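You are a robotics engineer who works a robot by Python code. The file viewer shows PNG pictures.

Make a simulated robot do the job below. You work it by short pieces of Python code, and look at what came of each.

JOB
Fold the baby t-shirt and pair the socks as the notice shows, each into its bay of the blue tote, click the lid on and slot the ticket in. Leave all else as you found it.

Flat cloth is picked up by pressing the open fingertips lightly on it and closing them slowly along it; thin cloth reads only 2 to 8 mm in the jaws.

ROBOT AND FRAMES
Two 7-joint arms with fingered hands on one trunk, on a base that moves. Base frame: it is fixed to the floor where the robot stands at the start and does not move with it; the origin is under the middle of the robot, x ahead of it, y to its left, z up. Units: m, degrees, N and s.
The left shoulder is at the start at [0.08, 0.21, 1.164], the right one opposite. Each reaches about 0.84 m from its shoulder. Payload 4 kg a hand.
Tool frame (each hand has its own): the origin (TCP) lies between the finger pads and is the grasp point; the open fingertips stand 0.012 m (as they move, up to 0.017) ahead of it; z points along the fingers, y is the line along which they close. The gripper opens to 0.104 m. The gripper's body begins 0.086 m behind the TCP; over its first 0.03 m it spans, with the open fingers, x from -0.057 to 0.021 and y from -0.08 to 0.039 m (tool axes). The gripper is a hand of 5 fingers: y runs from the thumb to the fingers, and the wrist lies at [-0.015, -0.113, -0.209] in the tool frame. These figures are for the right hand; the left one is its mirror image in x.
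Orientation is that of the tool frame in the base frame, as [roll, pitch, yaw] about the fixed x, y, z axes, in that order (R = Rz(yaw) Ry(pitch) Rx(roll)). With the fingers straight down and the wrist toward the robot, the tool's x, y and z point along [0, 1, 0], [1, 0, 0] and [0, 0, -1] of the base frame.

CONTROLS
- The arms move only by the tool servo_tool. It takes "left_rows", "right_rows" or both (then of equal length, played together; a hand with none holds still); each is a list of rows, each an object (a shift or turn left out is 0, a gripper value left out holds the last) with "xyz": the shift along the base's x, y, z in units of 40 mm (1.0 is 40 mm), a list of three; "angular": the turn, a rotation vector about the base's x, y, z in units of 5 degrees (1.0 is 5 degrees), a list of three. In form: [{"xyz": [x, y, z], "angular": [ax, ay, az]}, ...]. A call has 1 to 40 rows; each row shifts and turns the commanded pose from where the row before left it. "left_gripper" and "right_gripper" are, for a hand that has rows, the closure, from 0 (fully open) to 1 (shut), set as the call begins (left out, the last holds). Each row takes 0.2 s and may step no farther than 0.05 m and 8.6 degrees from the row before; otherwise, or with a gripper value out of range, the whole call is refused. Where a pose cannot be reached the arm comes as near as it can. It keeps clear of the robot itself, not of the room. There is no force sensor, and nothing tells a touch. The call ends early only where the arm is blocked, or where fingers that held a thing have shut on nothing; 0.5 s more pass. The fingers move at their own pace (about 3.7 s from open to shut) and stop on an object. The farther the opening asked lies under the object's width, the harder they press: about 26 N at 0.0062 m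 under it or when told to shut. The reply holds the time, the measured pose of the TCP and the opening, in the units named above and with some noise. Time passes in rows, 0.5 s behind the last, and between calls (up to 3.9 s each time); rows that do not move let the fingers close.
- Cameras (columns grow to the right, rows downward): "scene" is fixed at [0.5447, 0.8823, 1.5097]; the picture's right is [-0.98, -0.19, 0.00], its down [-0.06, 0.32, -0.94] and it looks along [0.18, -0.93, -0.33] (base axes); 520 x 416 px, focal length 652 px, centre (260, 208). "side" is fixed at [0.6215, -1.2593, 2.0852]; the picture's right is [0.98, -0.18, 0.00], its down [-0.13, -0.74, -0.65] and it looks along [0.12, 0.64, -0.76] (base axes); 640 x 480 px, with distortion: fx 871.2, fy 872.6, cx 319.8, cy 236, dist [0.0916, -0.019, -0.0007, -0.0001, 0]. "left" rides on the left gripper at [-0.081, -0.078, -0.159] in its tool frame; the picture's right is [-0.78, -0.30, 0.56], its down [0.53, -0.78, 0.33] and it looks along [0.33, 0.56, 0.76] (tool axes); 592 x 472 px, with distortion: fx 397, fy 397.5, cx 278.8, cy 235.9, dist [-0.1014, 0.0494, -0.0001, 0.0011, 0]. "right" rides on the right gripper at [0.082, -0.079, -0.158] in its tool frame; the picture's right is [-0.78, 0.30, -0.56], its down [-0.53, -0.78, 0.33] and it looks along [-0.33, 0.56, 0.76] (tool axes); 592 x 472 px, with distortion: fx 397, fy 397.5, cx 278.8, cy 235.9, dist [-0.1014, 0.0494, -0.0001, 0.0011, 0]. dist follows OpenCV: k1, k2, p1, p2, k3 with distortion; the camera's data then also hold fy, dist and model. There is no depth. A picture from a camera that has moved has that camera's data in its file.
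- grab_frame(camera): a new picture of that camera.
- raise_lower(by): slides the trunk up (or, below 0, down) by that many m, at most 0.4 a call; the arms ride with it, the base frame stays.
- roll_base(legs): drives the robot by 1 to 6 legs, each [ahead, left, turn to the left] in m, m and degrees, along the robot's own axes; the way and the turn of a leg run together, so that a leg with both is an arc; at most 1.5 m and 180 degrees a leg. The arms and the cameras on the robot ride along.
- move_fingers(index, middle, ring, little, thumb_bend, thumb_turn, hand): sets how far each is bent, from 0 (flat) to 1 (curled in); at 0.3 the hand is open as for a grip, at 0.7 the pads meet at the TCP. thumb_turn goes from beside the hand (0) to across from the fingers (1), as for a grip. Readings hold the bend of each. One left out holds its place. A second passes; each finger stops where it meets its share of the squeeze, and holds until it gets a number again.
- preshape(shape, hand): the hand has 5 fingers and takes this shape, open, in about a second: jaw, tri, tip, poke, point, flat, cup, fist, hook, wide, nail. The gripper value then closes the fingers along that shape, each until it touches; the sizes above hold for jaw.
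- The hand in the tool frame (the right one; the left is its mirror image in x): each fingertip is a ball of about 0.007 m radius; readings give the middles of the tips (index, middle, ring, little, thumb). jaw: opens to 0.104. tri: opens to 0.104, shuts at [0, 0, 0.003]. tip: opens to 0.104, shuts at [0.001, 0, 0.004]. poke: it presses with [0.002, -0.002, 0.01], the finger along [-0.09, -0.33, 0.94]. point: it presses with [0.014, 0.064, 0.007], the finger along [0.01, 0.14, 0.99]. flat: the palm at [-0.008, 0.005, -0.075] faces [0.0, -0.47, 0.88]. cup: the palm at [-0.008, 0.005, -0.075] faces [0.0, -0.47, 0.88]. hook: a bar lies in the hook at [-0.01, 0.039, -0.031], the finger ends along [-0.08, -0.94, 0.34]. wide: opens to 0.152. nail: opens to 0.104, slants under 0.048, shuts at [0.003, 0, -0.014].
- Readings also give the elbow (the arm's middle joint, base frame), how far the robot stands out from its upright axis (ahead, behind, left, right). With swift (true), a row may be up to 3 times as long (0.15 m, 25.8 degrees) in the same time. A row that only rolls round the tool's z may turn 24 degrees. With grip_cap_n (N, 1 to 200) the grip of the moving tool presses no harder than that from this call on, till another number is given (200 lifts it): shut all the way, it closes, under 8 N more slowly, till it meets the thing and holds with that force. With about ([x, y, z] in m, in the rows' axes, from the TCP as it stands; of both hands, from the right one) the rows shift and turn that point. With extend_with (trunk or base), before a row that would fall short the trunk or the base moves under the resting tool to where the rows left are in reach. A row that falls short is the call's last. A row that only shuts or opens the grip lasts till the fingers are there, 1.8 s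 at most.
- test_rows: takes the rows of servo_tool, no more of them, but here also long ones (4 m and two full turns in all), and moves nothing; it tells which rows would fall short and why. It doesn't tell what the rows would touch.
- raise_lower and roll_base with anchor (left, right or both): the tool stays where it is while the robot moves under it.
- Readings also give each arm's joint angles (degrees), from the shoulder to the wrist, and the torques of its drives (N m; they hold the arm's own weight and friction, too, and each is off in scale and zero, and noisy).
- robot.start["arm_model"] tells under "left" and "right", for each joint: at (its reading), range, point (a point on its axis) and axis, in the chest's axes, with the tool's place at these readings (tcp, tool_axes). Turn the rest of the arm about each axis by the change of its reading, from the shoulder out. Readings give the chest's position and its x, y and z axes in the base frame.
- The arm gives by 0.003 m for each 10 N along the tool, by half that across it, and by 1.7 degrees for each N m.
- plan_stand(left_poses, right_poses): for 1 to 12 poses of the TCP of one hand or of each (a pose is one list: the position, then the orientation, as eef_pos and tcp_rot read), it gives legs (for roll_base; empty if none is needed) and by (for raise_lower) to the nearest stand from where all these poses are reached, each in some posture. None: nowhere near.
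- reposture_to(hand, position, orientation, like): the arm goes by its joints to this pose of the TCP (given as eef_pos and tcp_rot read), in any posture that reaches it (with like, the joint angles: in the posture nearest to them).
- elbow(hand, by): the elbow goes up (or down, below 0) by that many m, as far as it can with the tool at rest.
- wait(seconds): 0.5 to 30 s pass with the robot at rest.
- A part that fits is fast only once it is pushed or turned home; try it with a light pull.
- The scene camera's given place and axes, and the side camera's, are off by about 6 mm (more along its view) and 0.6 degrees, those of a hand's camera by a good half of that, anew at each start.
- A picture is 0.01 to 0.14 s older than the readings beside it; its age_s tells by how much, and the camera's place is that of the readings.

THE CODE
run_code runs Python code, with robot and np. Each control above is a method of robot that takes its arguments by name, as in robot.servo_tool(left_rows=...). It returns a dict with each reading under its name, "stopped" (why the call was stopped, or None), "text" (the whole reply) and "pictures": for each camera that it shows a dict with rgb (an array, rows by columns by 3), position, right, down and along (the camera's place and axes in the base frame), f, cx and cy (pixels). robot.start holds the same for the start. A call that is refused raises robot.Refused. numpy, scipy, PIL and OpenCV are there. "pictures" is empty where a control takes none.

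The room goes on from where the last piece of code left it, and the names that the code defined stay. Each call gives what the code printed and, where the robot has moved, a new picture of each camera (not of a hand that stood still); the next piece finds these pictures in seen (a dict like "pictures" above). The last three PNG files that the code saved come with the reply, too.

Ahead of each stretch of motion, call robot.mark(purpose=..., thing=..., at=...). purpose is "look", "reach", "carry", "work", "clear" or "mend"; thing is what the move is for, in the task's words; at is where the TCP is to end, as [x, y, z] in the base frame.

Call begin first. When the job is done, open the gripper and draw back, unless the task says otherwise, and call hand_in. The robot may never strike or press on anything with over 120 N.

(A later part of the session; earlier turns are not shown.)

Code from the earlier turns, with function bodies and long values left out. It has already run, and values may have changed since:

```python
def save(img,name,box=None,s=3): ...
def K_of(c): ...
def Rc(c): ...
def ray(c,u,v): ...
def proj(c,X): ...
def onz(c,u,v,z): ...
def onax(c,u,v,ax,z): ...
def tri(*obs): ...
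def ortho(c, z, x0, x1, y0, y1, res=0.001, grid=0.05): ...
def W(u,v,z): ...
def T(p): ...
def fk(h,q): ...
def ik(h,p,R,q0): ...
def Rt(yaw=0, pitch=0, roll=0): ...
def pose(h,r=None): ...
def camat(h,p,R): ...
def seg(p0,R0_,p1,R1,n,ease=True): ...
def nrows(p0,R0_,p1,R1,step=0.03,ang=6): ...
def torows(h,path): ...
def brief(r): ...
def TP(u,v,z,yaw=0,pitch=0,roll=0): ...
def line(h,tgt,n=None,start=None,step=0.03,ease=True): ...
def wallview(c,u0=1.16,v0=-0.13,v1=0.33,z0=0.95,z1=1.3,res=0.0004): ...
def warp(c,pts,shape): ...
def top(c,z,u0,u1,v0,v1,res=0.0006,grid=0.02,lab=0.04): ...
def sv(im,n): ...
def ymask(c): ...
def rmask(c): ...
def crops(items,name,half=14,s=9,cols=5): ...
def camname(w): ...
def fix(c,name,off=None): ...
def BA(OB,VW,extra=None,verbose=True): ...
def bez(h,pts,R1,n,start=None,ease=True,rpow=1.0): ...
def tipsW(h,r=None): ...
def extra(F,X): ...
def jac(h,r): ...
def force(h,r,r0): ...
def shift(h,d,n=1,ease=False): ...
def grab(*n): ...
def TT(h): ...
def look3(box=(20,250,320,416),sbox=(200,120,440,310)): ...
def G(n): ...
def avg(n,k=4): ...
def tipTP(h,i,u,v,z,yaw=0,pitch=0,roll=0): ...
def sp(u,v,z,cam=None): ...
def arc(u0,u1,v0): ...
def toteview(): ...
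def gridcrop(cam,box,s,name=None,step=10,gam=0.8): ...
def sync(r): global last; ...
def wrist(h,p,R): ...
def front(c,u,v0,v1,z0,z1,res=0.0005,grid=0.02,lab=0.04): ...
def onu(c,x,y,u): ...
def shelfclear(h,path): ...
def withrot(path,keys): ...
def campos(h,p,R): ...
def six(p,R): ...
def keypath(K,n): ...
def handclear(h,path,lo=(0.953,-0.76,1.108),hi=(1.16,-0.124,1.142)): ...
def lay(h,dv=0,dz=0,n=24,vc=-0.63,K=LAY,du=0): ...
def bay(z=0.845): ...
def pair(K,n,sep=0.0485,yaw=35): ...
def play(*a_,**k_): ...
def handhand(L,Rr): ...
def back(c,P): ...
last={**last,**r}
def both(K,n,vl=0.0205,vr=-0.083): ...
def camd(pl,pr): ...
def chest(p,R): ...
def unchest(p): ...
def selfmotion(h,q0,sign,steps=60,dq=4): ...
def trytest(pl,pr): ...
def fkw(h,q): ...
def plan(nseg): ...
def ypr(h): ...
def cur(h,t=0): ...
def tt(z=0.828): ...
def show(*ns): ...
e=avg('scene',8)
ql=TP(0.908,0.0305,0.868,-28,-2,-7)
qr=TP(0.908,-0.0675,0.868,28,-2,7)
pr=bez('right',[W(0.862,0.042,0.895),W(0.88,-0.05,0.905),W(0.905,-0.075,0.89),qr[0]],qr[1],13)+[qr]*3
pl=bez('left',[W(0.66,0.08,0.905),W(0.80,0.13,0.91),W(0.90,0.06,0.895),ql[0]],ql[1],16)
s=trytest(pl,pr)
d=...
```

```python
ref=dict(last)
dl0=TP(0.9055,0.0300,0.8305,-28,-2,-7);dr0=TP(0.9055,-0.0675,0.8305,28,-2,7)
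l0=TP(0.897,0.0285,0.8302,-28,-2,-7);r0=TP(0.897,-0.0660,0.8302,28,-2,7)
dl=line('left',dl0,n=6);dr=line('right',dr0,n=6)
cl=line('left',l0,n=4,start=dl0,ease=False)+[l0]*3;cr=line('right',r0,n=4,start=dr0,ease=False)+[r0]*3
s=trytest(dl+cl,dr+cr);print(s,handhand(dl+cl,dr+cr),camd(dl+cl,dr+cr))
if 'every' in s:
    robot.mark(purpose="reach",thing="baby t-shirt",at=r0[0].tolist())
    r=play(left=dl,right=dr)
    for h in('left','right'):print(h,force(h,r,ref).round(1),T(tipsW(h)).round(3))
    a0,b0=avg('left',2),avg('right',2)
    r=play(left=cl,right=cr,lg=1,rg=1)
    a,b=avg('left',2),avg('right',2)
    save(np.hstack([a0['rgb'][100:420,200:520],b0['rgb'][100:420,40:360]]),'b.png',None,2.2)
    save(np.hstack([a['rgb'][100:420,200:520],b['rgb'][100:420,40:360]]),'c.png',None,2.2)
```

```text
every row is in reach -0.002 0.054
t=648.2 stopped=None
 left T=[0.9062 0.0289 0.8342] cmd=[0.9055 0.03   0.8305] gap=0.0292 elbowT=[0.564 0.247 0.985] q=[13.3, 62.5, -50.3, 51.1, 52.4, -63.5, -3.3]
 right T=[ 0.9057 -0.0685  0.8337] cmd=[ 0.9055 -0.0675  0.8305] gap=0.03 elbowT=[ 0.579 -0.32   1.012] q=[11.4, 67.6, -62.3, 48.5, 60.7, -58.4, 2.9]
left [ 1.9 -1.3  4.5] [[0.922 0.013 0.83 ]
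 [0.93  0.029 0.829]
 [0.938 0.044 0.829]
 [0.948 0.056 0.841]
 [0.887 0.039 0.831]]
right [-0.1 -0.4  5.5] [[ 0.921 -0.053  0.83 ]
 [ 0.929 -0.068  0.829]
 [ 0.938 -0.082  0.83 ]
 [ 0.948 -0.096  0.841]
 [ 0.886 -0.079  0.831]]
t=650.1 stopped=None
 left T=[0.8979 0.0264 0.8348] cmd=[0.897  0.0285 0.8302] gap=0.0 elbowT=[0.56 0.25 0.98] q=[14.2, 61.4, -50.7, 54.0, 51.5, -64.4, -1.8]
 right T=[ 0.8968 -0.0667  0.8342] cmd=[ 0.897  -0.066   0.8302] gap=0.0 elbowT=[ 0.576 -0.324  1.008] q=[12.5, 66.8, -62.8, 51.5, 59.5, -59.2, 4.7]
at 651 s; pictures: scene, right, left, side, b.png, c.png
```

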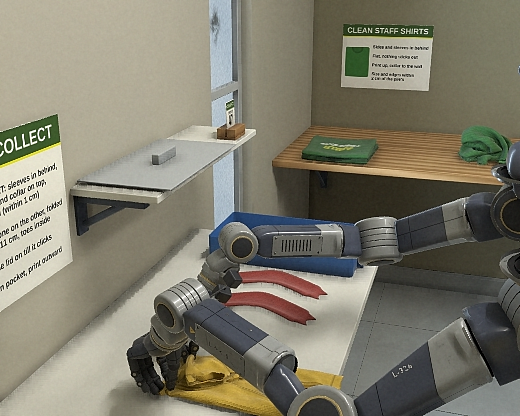

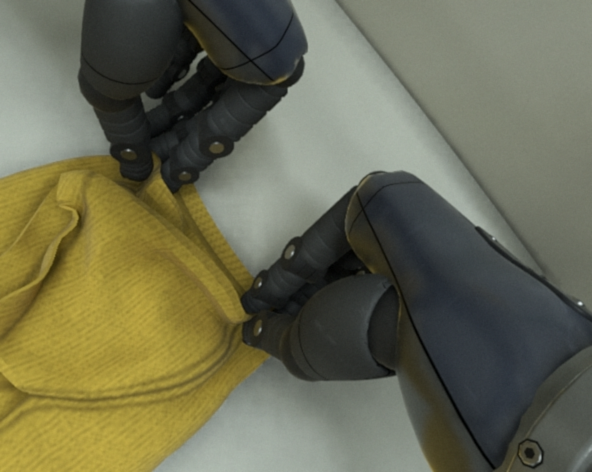

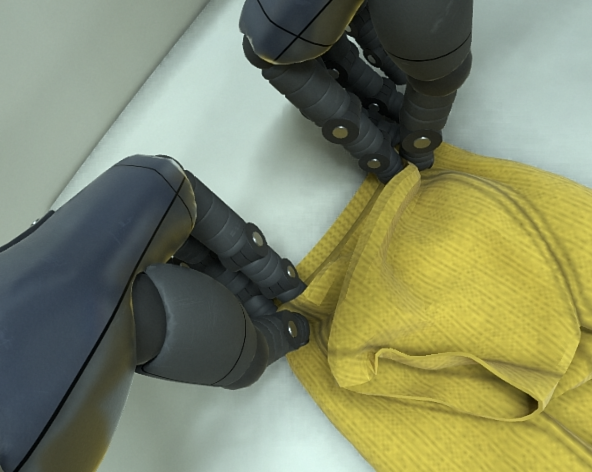

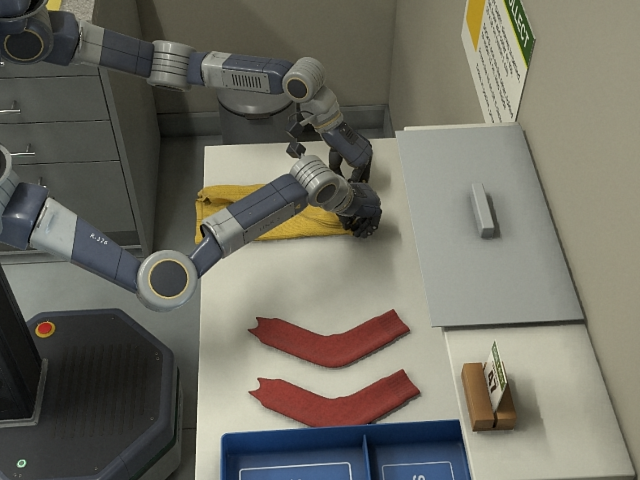

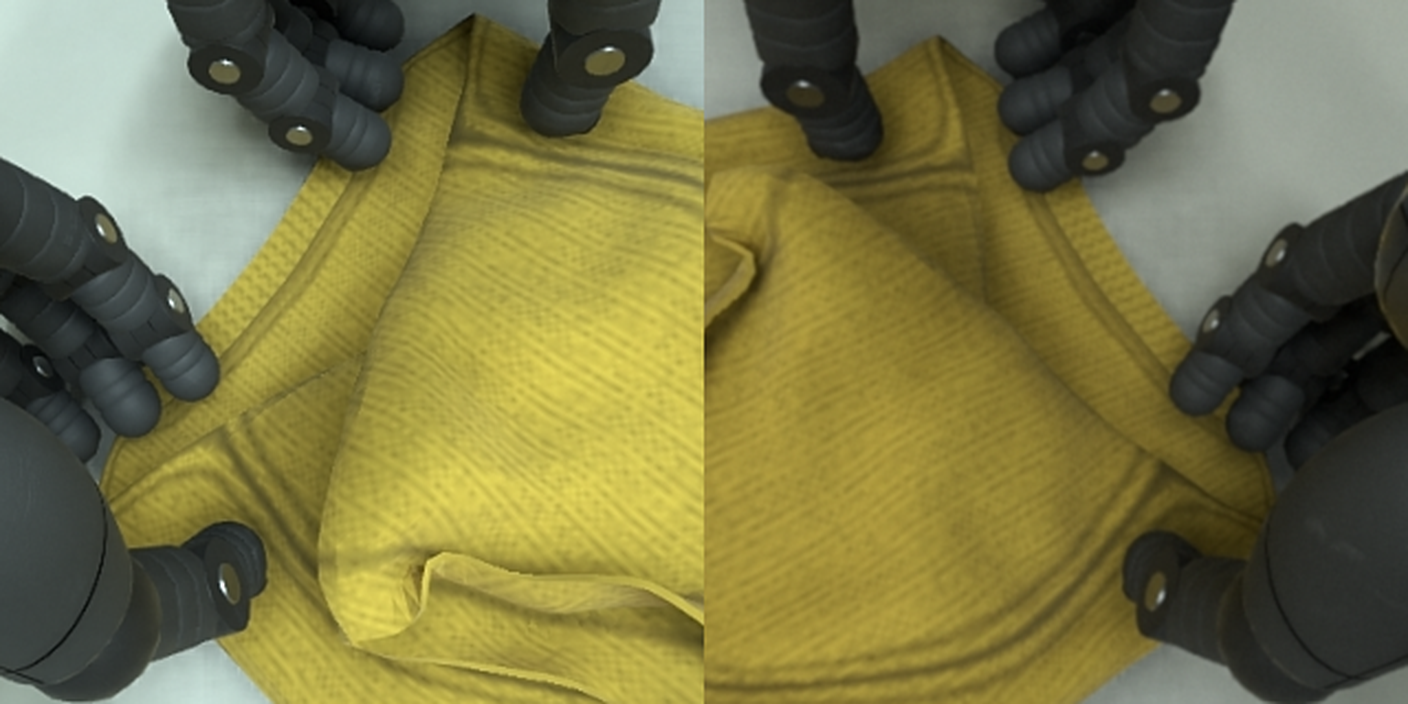

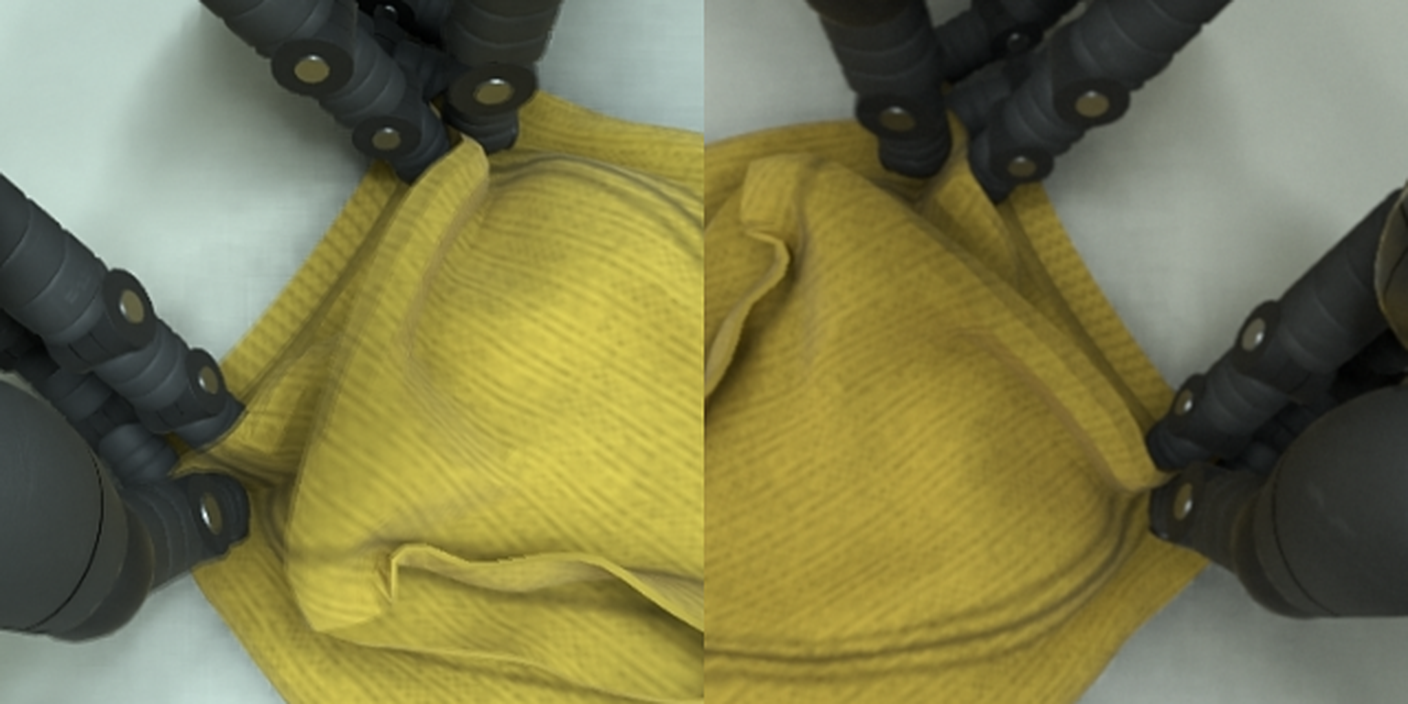

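```python
l1=TP(0.884,0.0295,0.874,-28,0,-7);r1=TP(0.884,-0.0665,0.874,28,0,7)
pl=bez('left',[W(0.896,0.029,0.856),l1[0]],l1[1],6);pr=bez('right',[W(0.896,-0.066,0.856),r1[0]],r1[1],6)
robot.mark(purpose="work",thing="baby t-shirt",at=r1[0].tolist())
r=play(left=pl,right=pr)
a,b,d,e=avg('left',2),avg('right',2),avg('side',5),avg('scene',5)
save(np.hstack([a['rgb'][100:460,200:560],b['rgb'][100:460,0:360]]),'c.png',None,2.0)
save(e['rgb'],'b.png',(110,310,260,416),7);save(d['rgb'],'a.png',(290,150,400,260),8)
```

```text
t=653.0 stopped=None
 left T=[0.8841 0.0282 0.8739] cmd=[0.884  0.0295 0.874 ] gap=0.0 elbowT=[0.557 0.262 0.982] q=[17.1, 61.7, -49.6, 62.7, 50.8, -69.7, 1.9]
 right T=[ 0.8837 -0.067   0.8742] cmd=[ 0.884  -0.0665  0.874 ] gap=0.0 elbowT=[ 0.574 -0.34   1.014] q=[15.8, 67.9, -62.0, 60.8, 57.4, -64.0, 10.0]
at 653 s; pictures: scene, right, left, side, c.png, b.png, a.png
```

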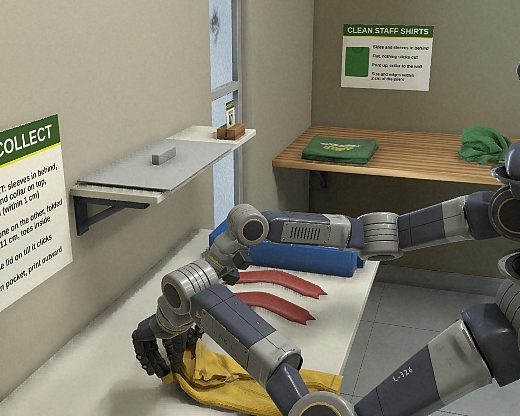

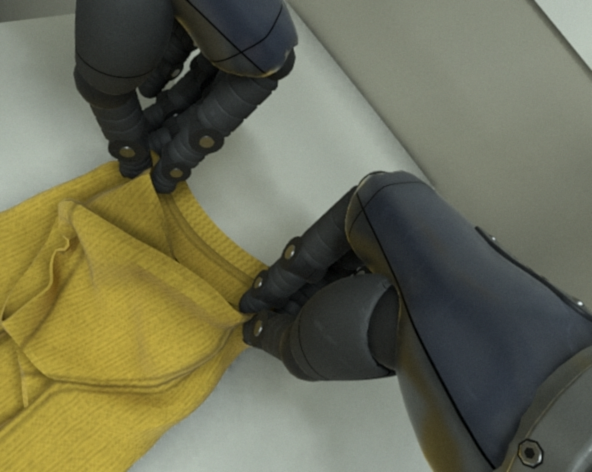

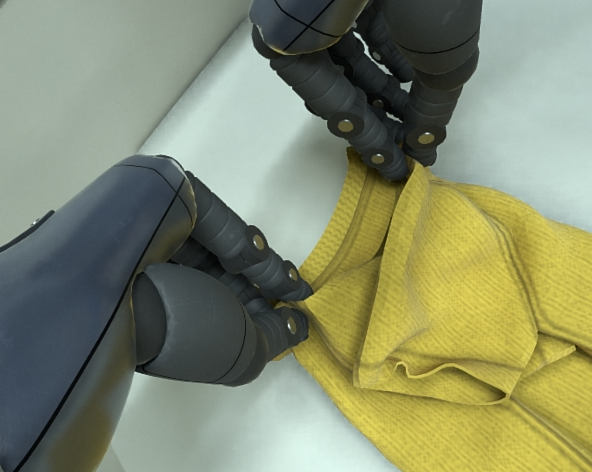

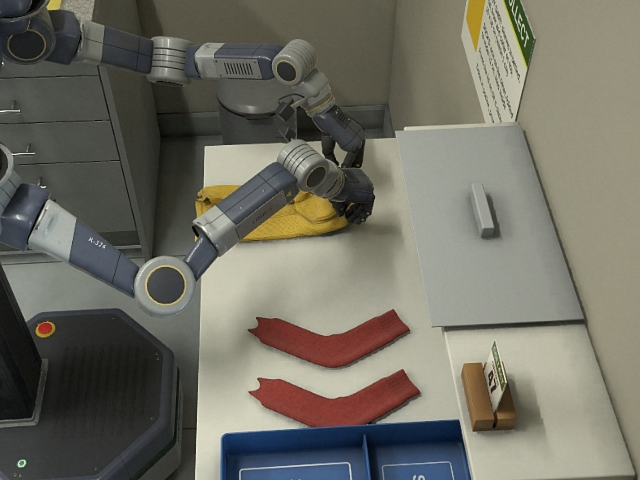

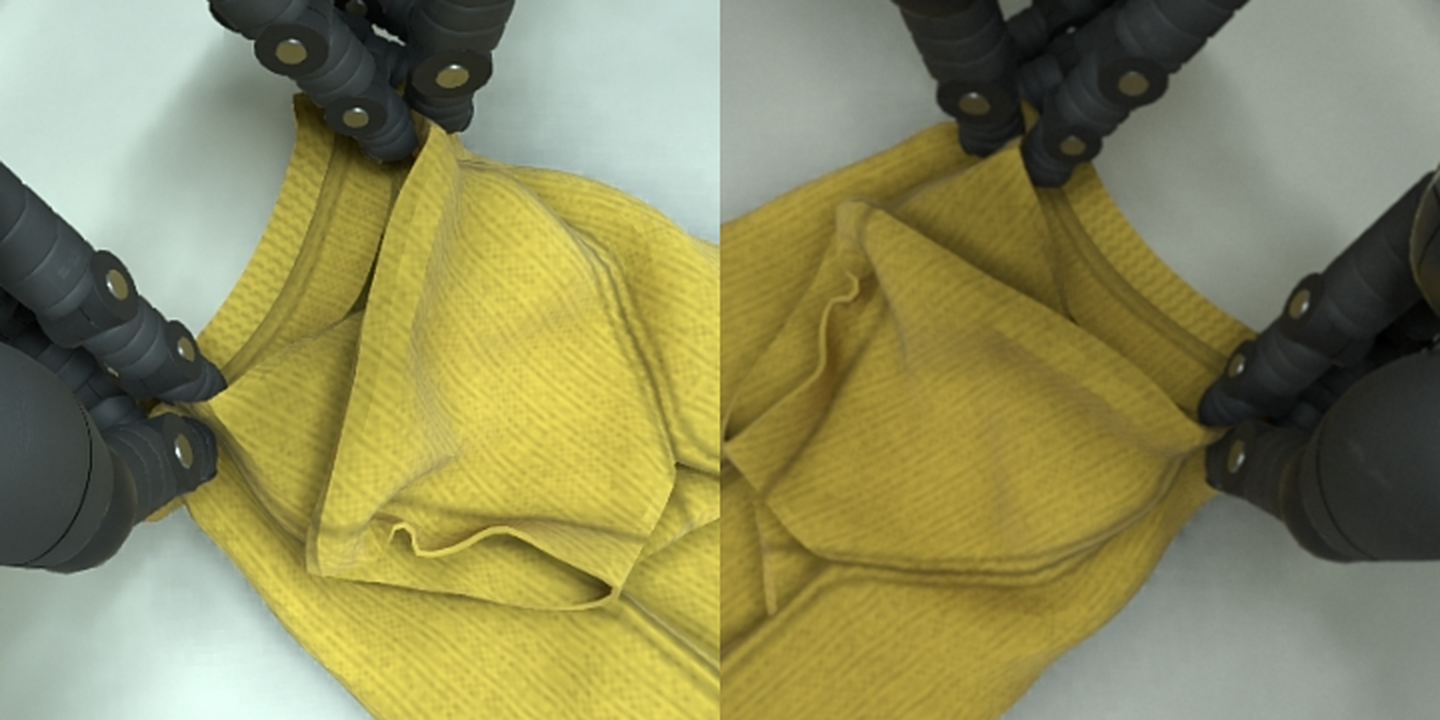

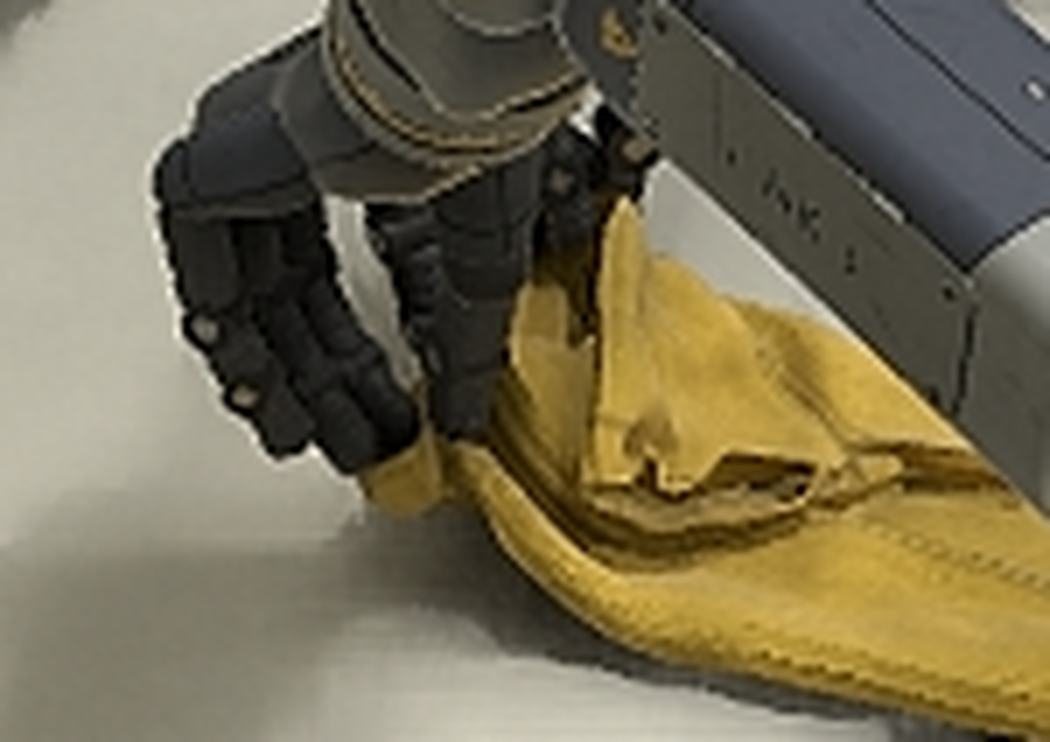

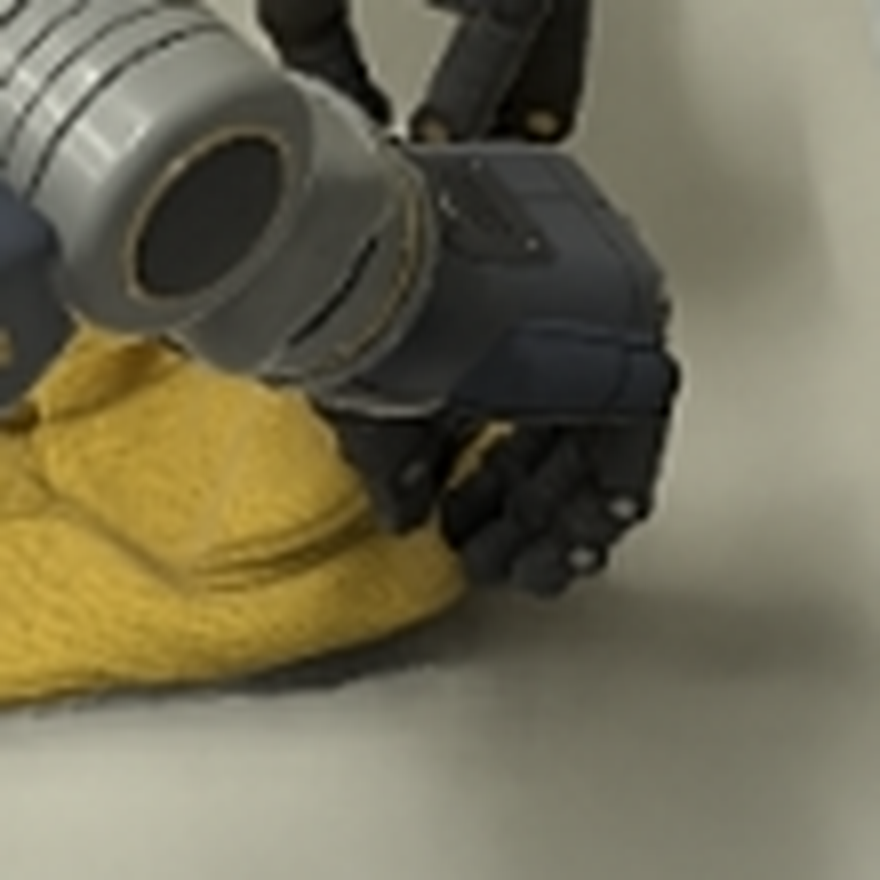

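```python
K=[(0,0.884,0.874,28,0,7),(1,0.858,0.897,27,5,7),(2,0.825,0.906,25,11,7),(3,0.785,0.907,23,17,7)]
pl,pr=both(K,12,vl=0.0295,vr=-0.0665)
s=trytest(pl,pr);print(s,handhand(pl,pr),camd(pl,pr))
print({k:last[k] for k in last if 'base' in k})
if 'every' in s and camd(pl,pr)>0.05:
    robot.mark(purpose="work",thing="baby t-shirt",at=W(0.625,-0.0665,0.865).tolist())
    r=play(left=pl,right=pr)
    a,b,d,e=avg('left',2),avg('right',2),avg('side',5),avg('scene',5)
    save(np.hstack([a['rgb'][100:472,200:592],b['rgb'][100:472,0:392]]),'c.png',None,1.8)
    save(e['rgb'],'b.png',(150,300,350,416),6);save(d['rgb'],'a.png',(190,150,370,260),6)
```

```text
every row is in reach 0.007 0.063
{}
t=655.8 stopped=None
 left T=[0.7847 0.029  0.9068] cmd=[0.785  0.0295 0.907 ] gap=0.0 elbowT=[0.458 0.291 0.899] q=[34.7, 40.3, -56.9, 104.7, 30.6, -68.9, 18.2]
 right T=[ 0.7847 -0.0674  0.9081] cmd=[ 0.785  -0.0665  0.907 ] gap=0.0 elbowT=[ 0.495 -0.395  0.944] q=[34.6, 51.8, -70.6, 103.1, 30.5, -63.8, 35.0]
at 656 s; pictures: scene, right, left, side, c.png, b.png, a.png
```

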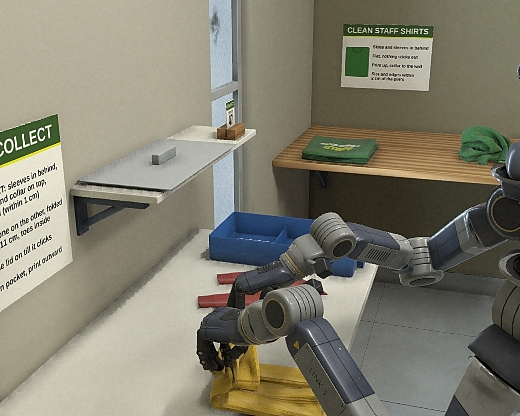

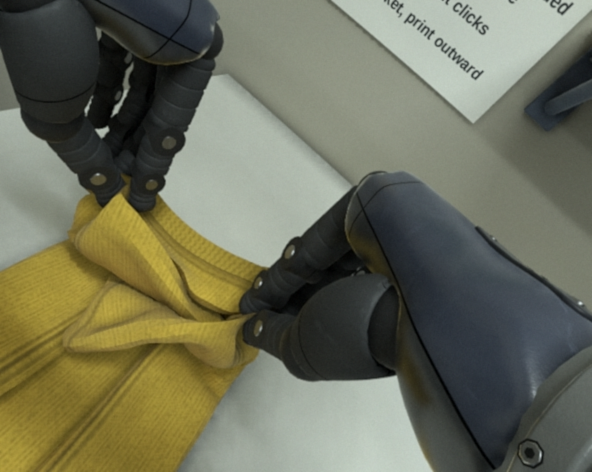

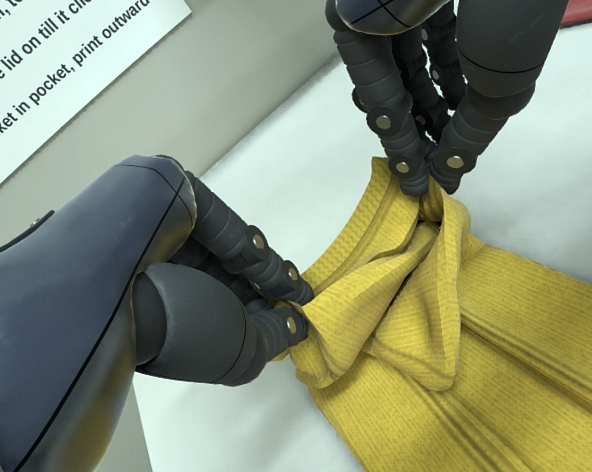

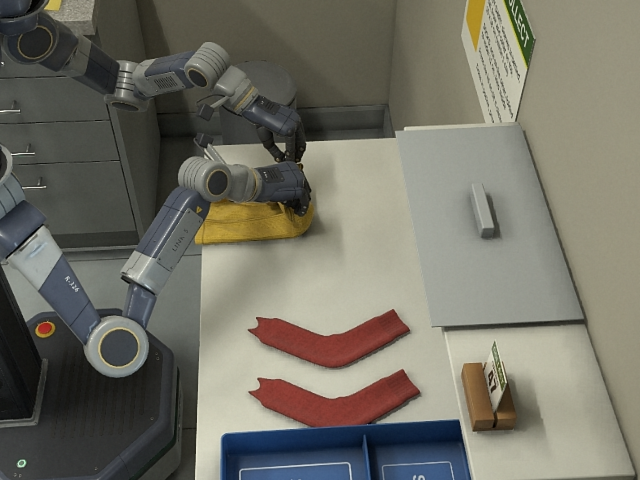

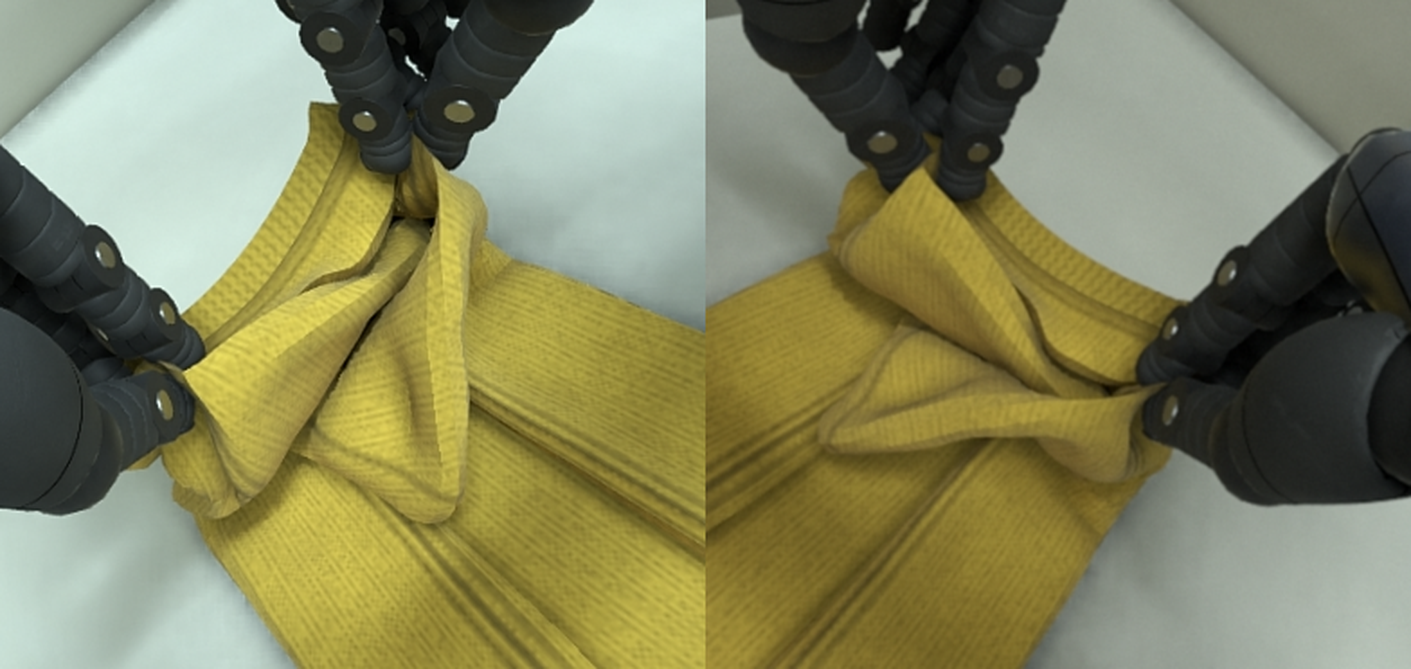

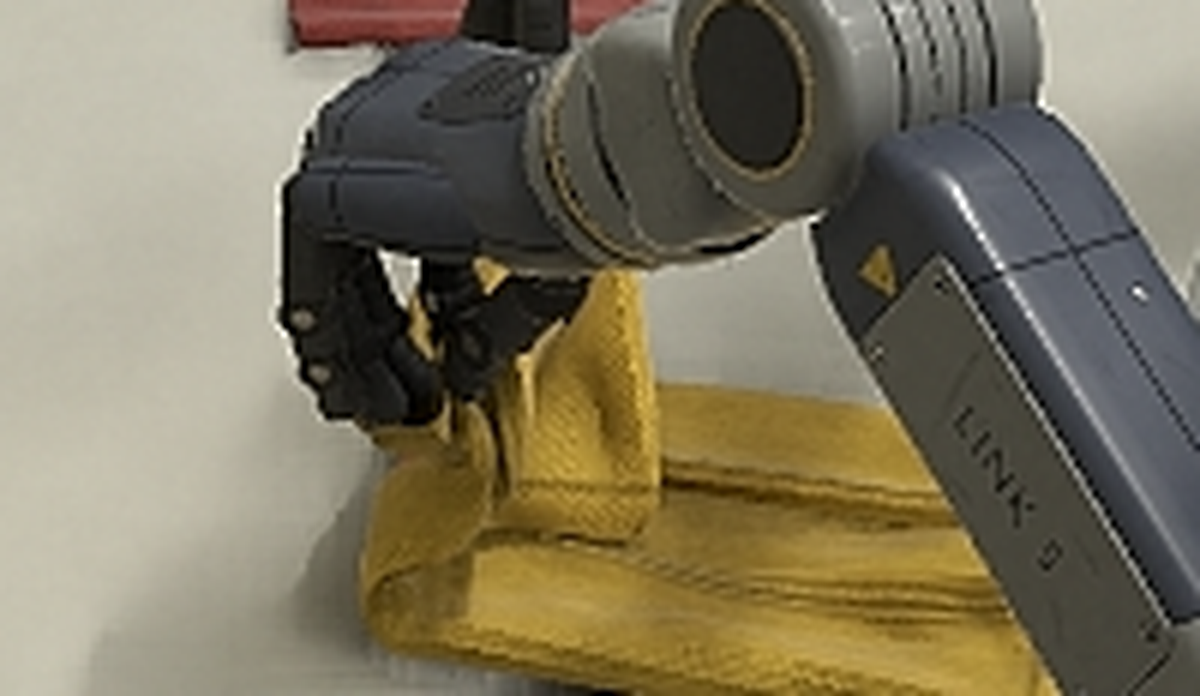

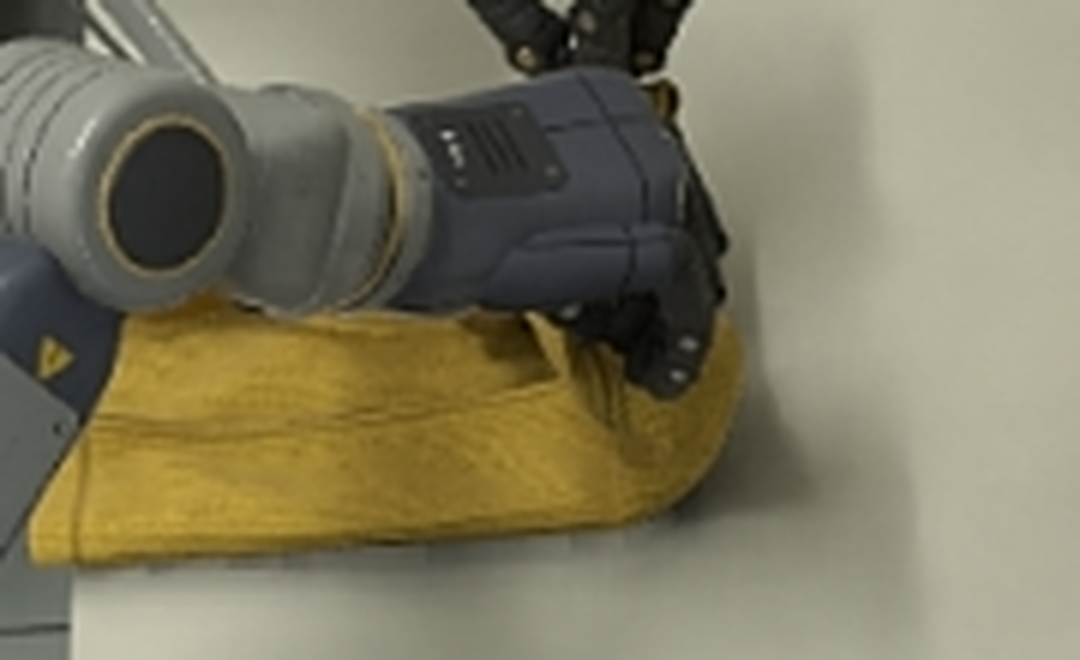

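```python
for h in ('left','right'): print(h,np.round(T(pose(h)[0]),4),np.round(ypr(h),1))
print(T([*last['robot x, y, heading'][:2],0]), last['robot x, y, heading'][2])
if abs(T(pose('right')[0])[0]-0.785)<0.01:
    robot.mark(purpose="work",thing="baby t-shirt",at=W(0.65,-0.0665,0.907).tolist())
    r=robot.roll_base(legs=[[-0.135,0,0]]);sync(r)
    a,b,d,e=avg('left',2),avg('right',2),avg('side',5),avg('scene',5)
    save(np.hstack([a['rgb'][100:472,200:592],b['rgb'][100:472,0:392]]),'c.png',None,1.8)
    save(e['rgb'],'b.png',(200,300,400,416),6);save(d['rgb'],'a.png',(160,140,340,260),6)
```

```text
left [0.7847 0.029  0.9068] [-23.  17.  -7.]
right [ 0.7847 -0.0674  0.9081] [23. 17.  7.]
[ 0.2356 -0.0365  0.    ] -6.3
t=657.7 stopped=None
 left T=[0.6526 0.0282 0.9063] cmd=[0.6526 0.0282 0.9063] gap=0.0 elbowT=[0.325 0.291 0.899] q=[34.6, 40.4, -56.8, 104.6, 30.6, -68.9, 18.3]
 right T=[ 0.6521 -0.0672  0.9072] cmd=[ 0.6521 -0.0672  0.9072] gap=0.0 elbowT=[ 0.362 -0.396  0.944] q=[34.6, 51.8, -70.6, 103.1, 30.6, -63.9, 35.0]
base [ 0.102  -0.0402  0.    ] -6.3 [-0.51, 0.33]
at 658 s; pictures: scene, right, left, side, c.png, b.png, a.png
```

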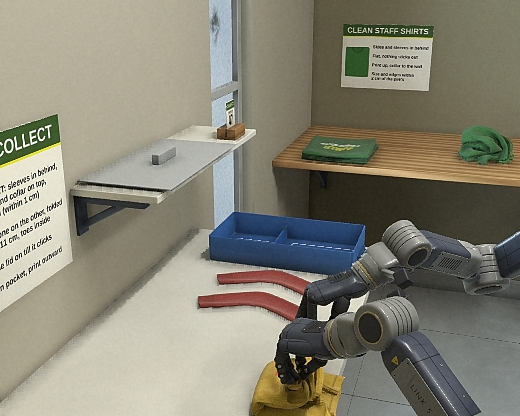

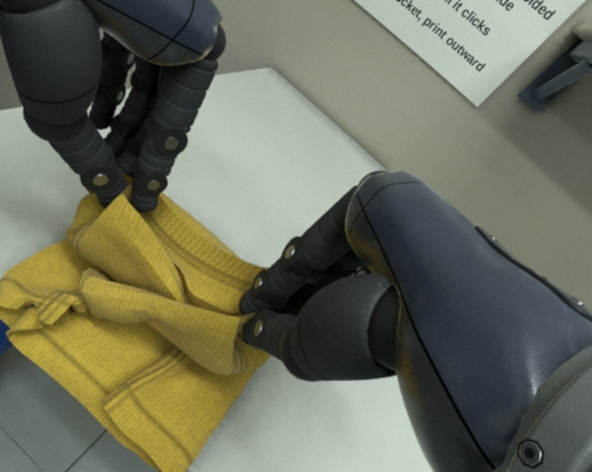

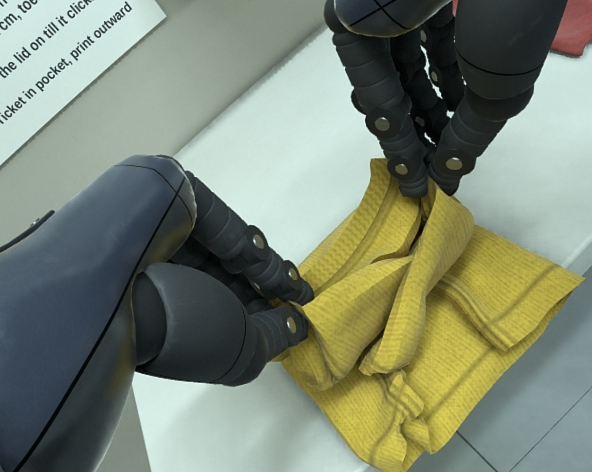

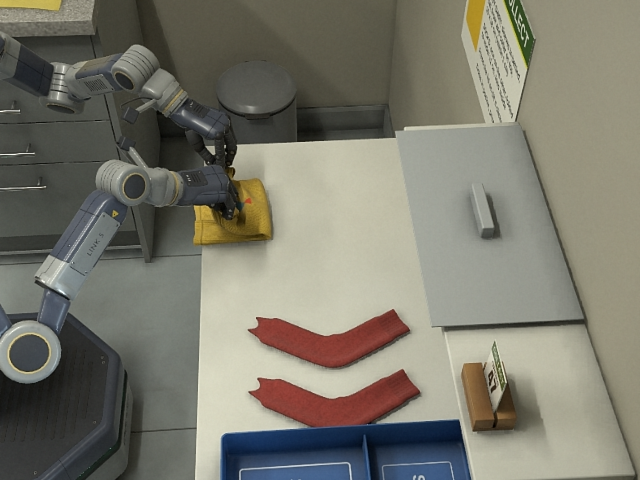

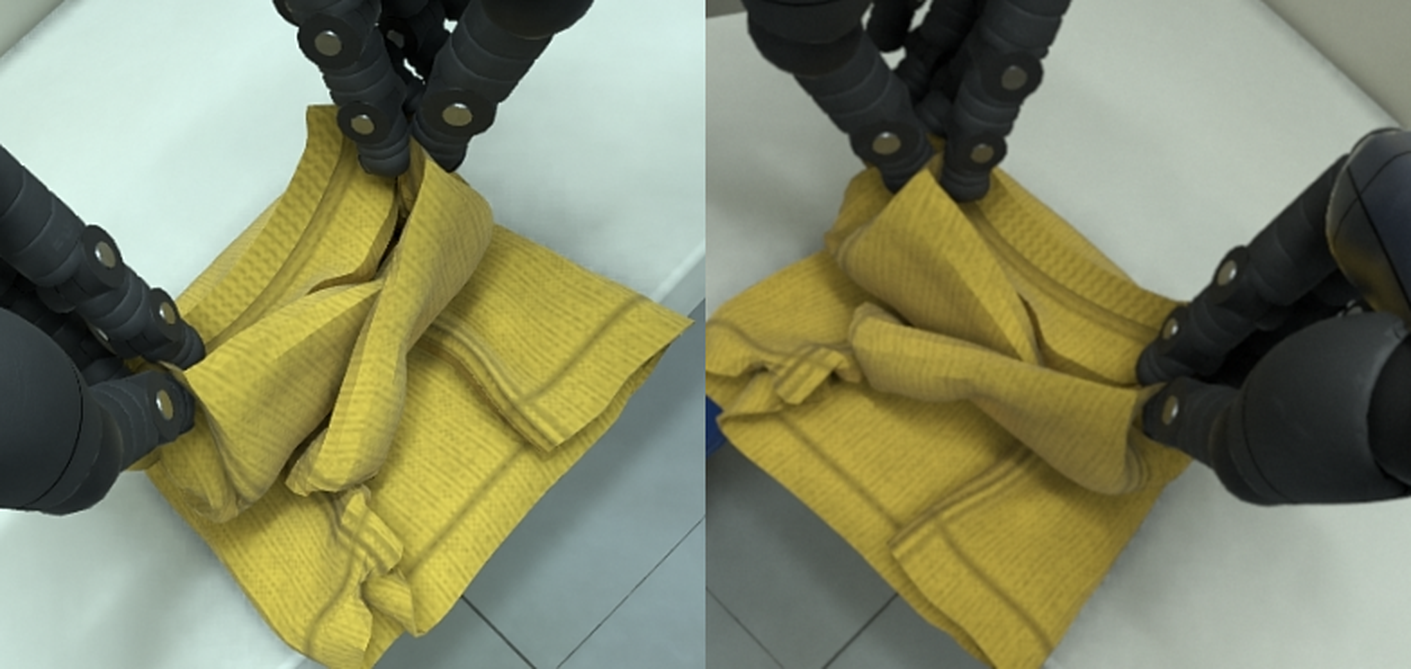

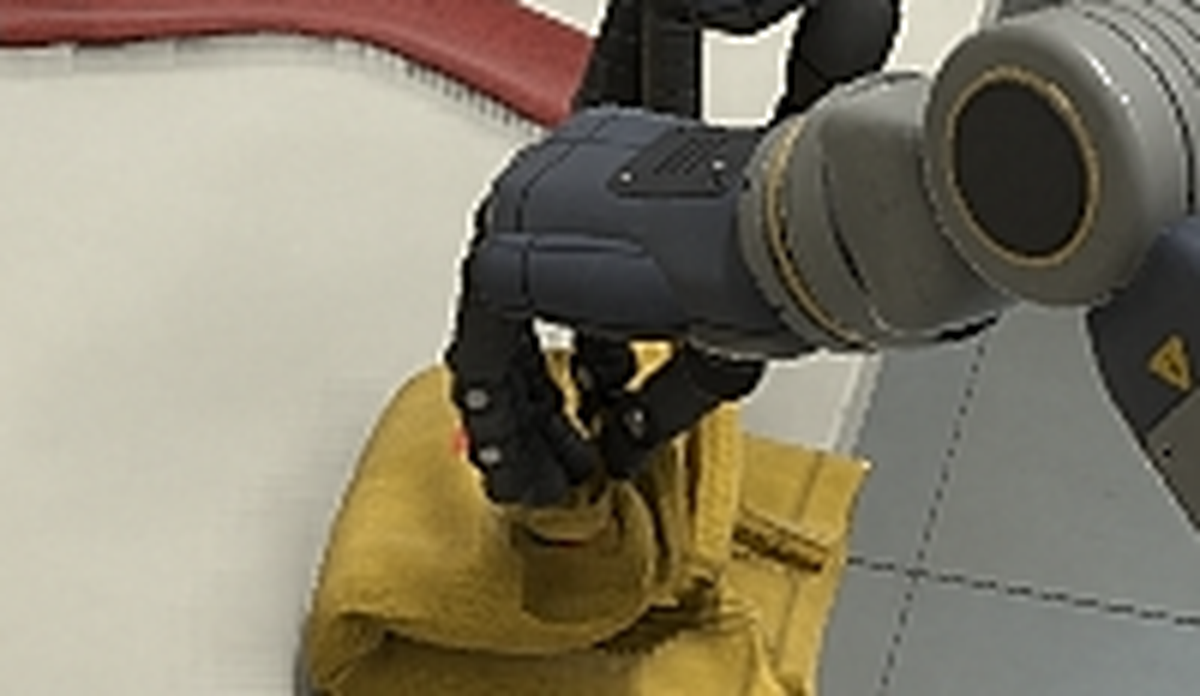

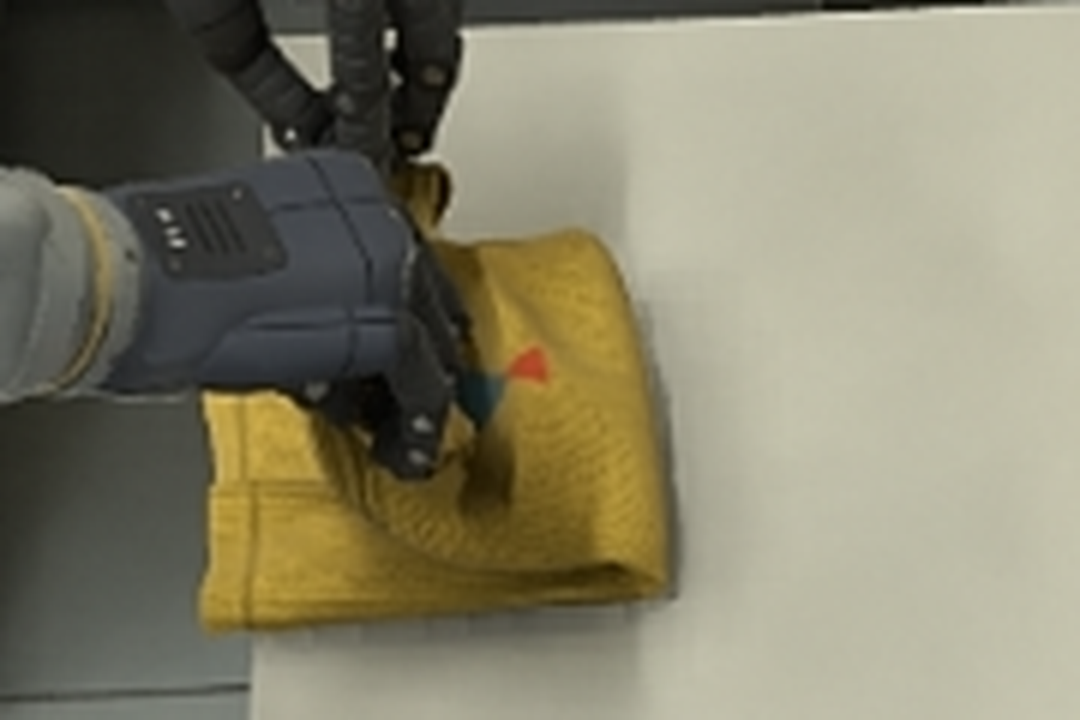

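```python
d=avg('side',10);e=avg('scene',8)
f=lambda c,z:top(c,z,0.56,0.80,-0.13,0.09,res=0.00028)
sv(f(d,0.830),'a.png');sv(np.hstack([f(a,0.826),f(b,0.826)]),'b.png')
gridcrop(e,(235,340,355,416),9,'c.png',step=5)
```

```text
at 658 s; pictures: a.png, b.png, c.png
```

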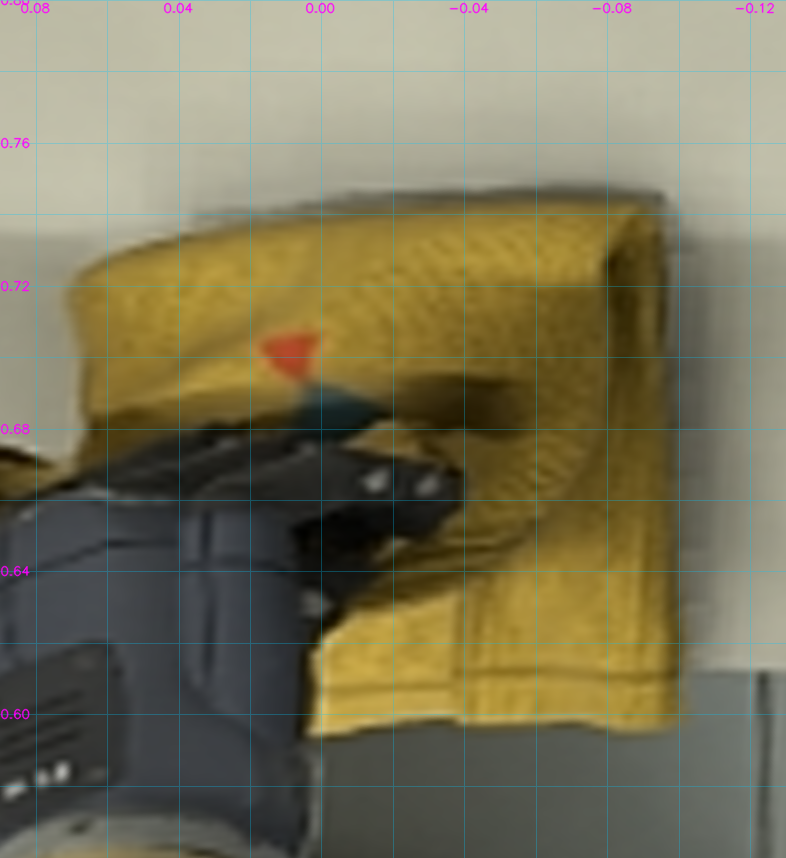

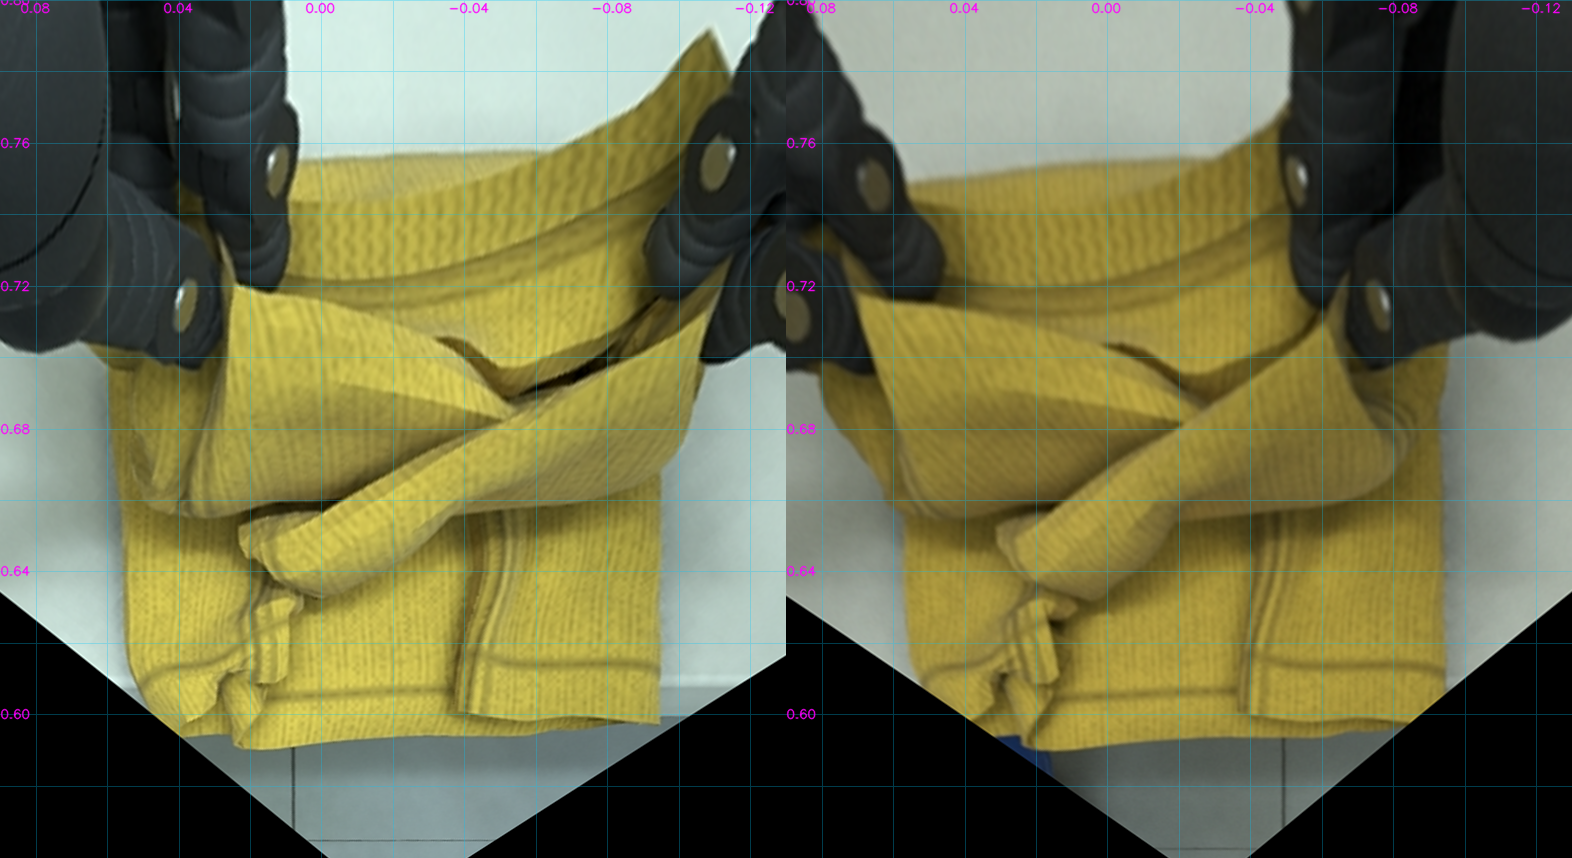

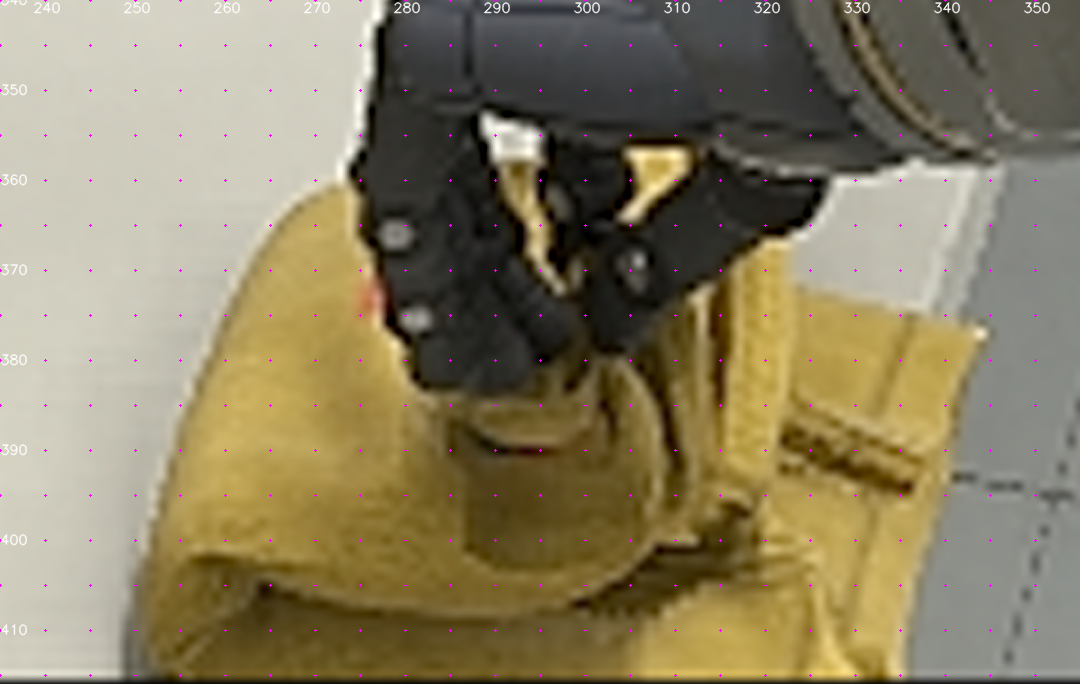

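```python
K=[(0,0.652,0.907,23,17,7),(1,0.634,0.892,24,14,7),(2,0.616,0.872,25,10,7)]
pl,pr=both(K,7,vl=0.0295,vr=-0.0670)
K2=[(0,0.616,0.872,25,10,7),(5,0.608,0.866,25,10,7),(9,0.588,0.860,25,12,7),(13,0.562,0.858,24,16,7)]
pl2,pr2=both(K2,13,vl=0.0295,vr=-0.0670)
s=trytest(pl+pl2,pr+pr2);print(s,handhand(pl+pl2,pr+pr2),camd(pl+pl2,pr+pr2))
if 'every' in s and camd(pl+pl2,pr+pr2)>0.05:
    robot.mark(purpose="work",thing="baby t-shirt",at=pr2[-1][0].tolist())
    r=play(left=pl,right=pr,quiet=True)
    r=play(left=pl2,right=pr2,lg=0.62,rg=0.62)
    a,b,d,e=avg('left',2),avg('right',2),avg('side',6),avg('scene',6)
    f=lambda c,z:top(c,z,0.52,0.80,-0.13,0.09,res=0.0003)
    sv(f(d,0.835),'a.png');sv(np.hstack([f(a,0.832),f(b,0.832)]),'b.png')
    gridcrop(e,(235,330,385,416),7,'c.png',step=10)
```

```text
every row is in reach 0.013 0.07
t=662.6 stopped=None
 left T=[0.5615 0.0296 0.8587] cmd=[0.562  0.0295 0.858 ] gap=0.0386 elbowT=[0.211 0.242 0.844] q=[53.3, 15.5, -70.4, 119.7, 20.0, -70.3, 6.3]
 right T=[ 0.5616 -0.067   0.8588] cmd=[ 0.562 -0.067  0.858] gap=0.0402 elbowT=[ 0.278 -0.395  0.891] q=[50.0, 35.8, -87.1, 117.8, 17.1, -64.9, 34.6]
at 663 s; pictures: scene, right, left, side, a.png, b.png, c.png
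```

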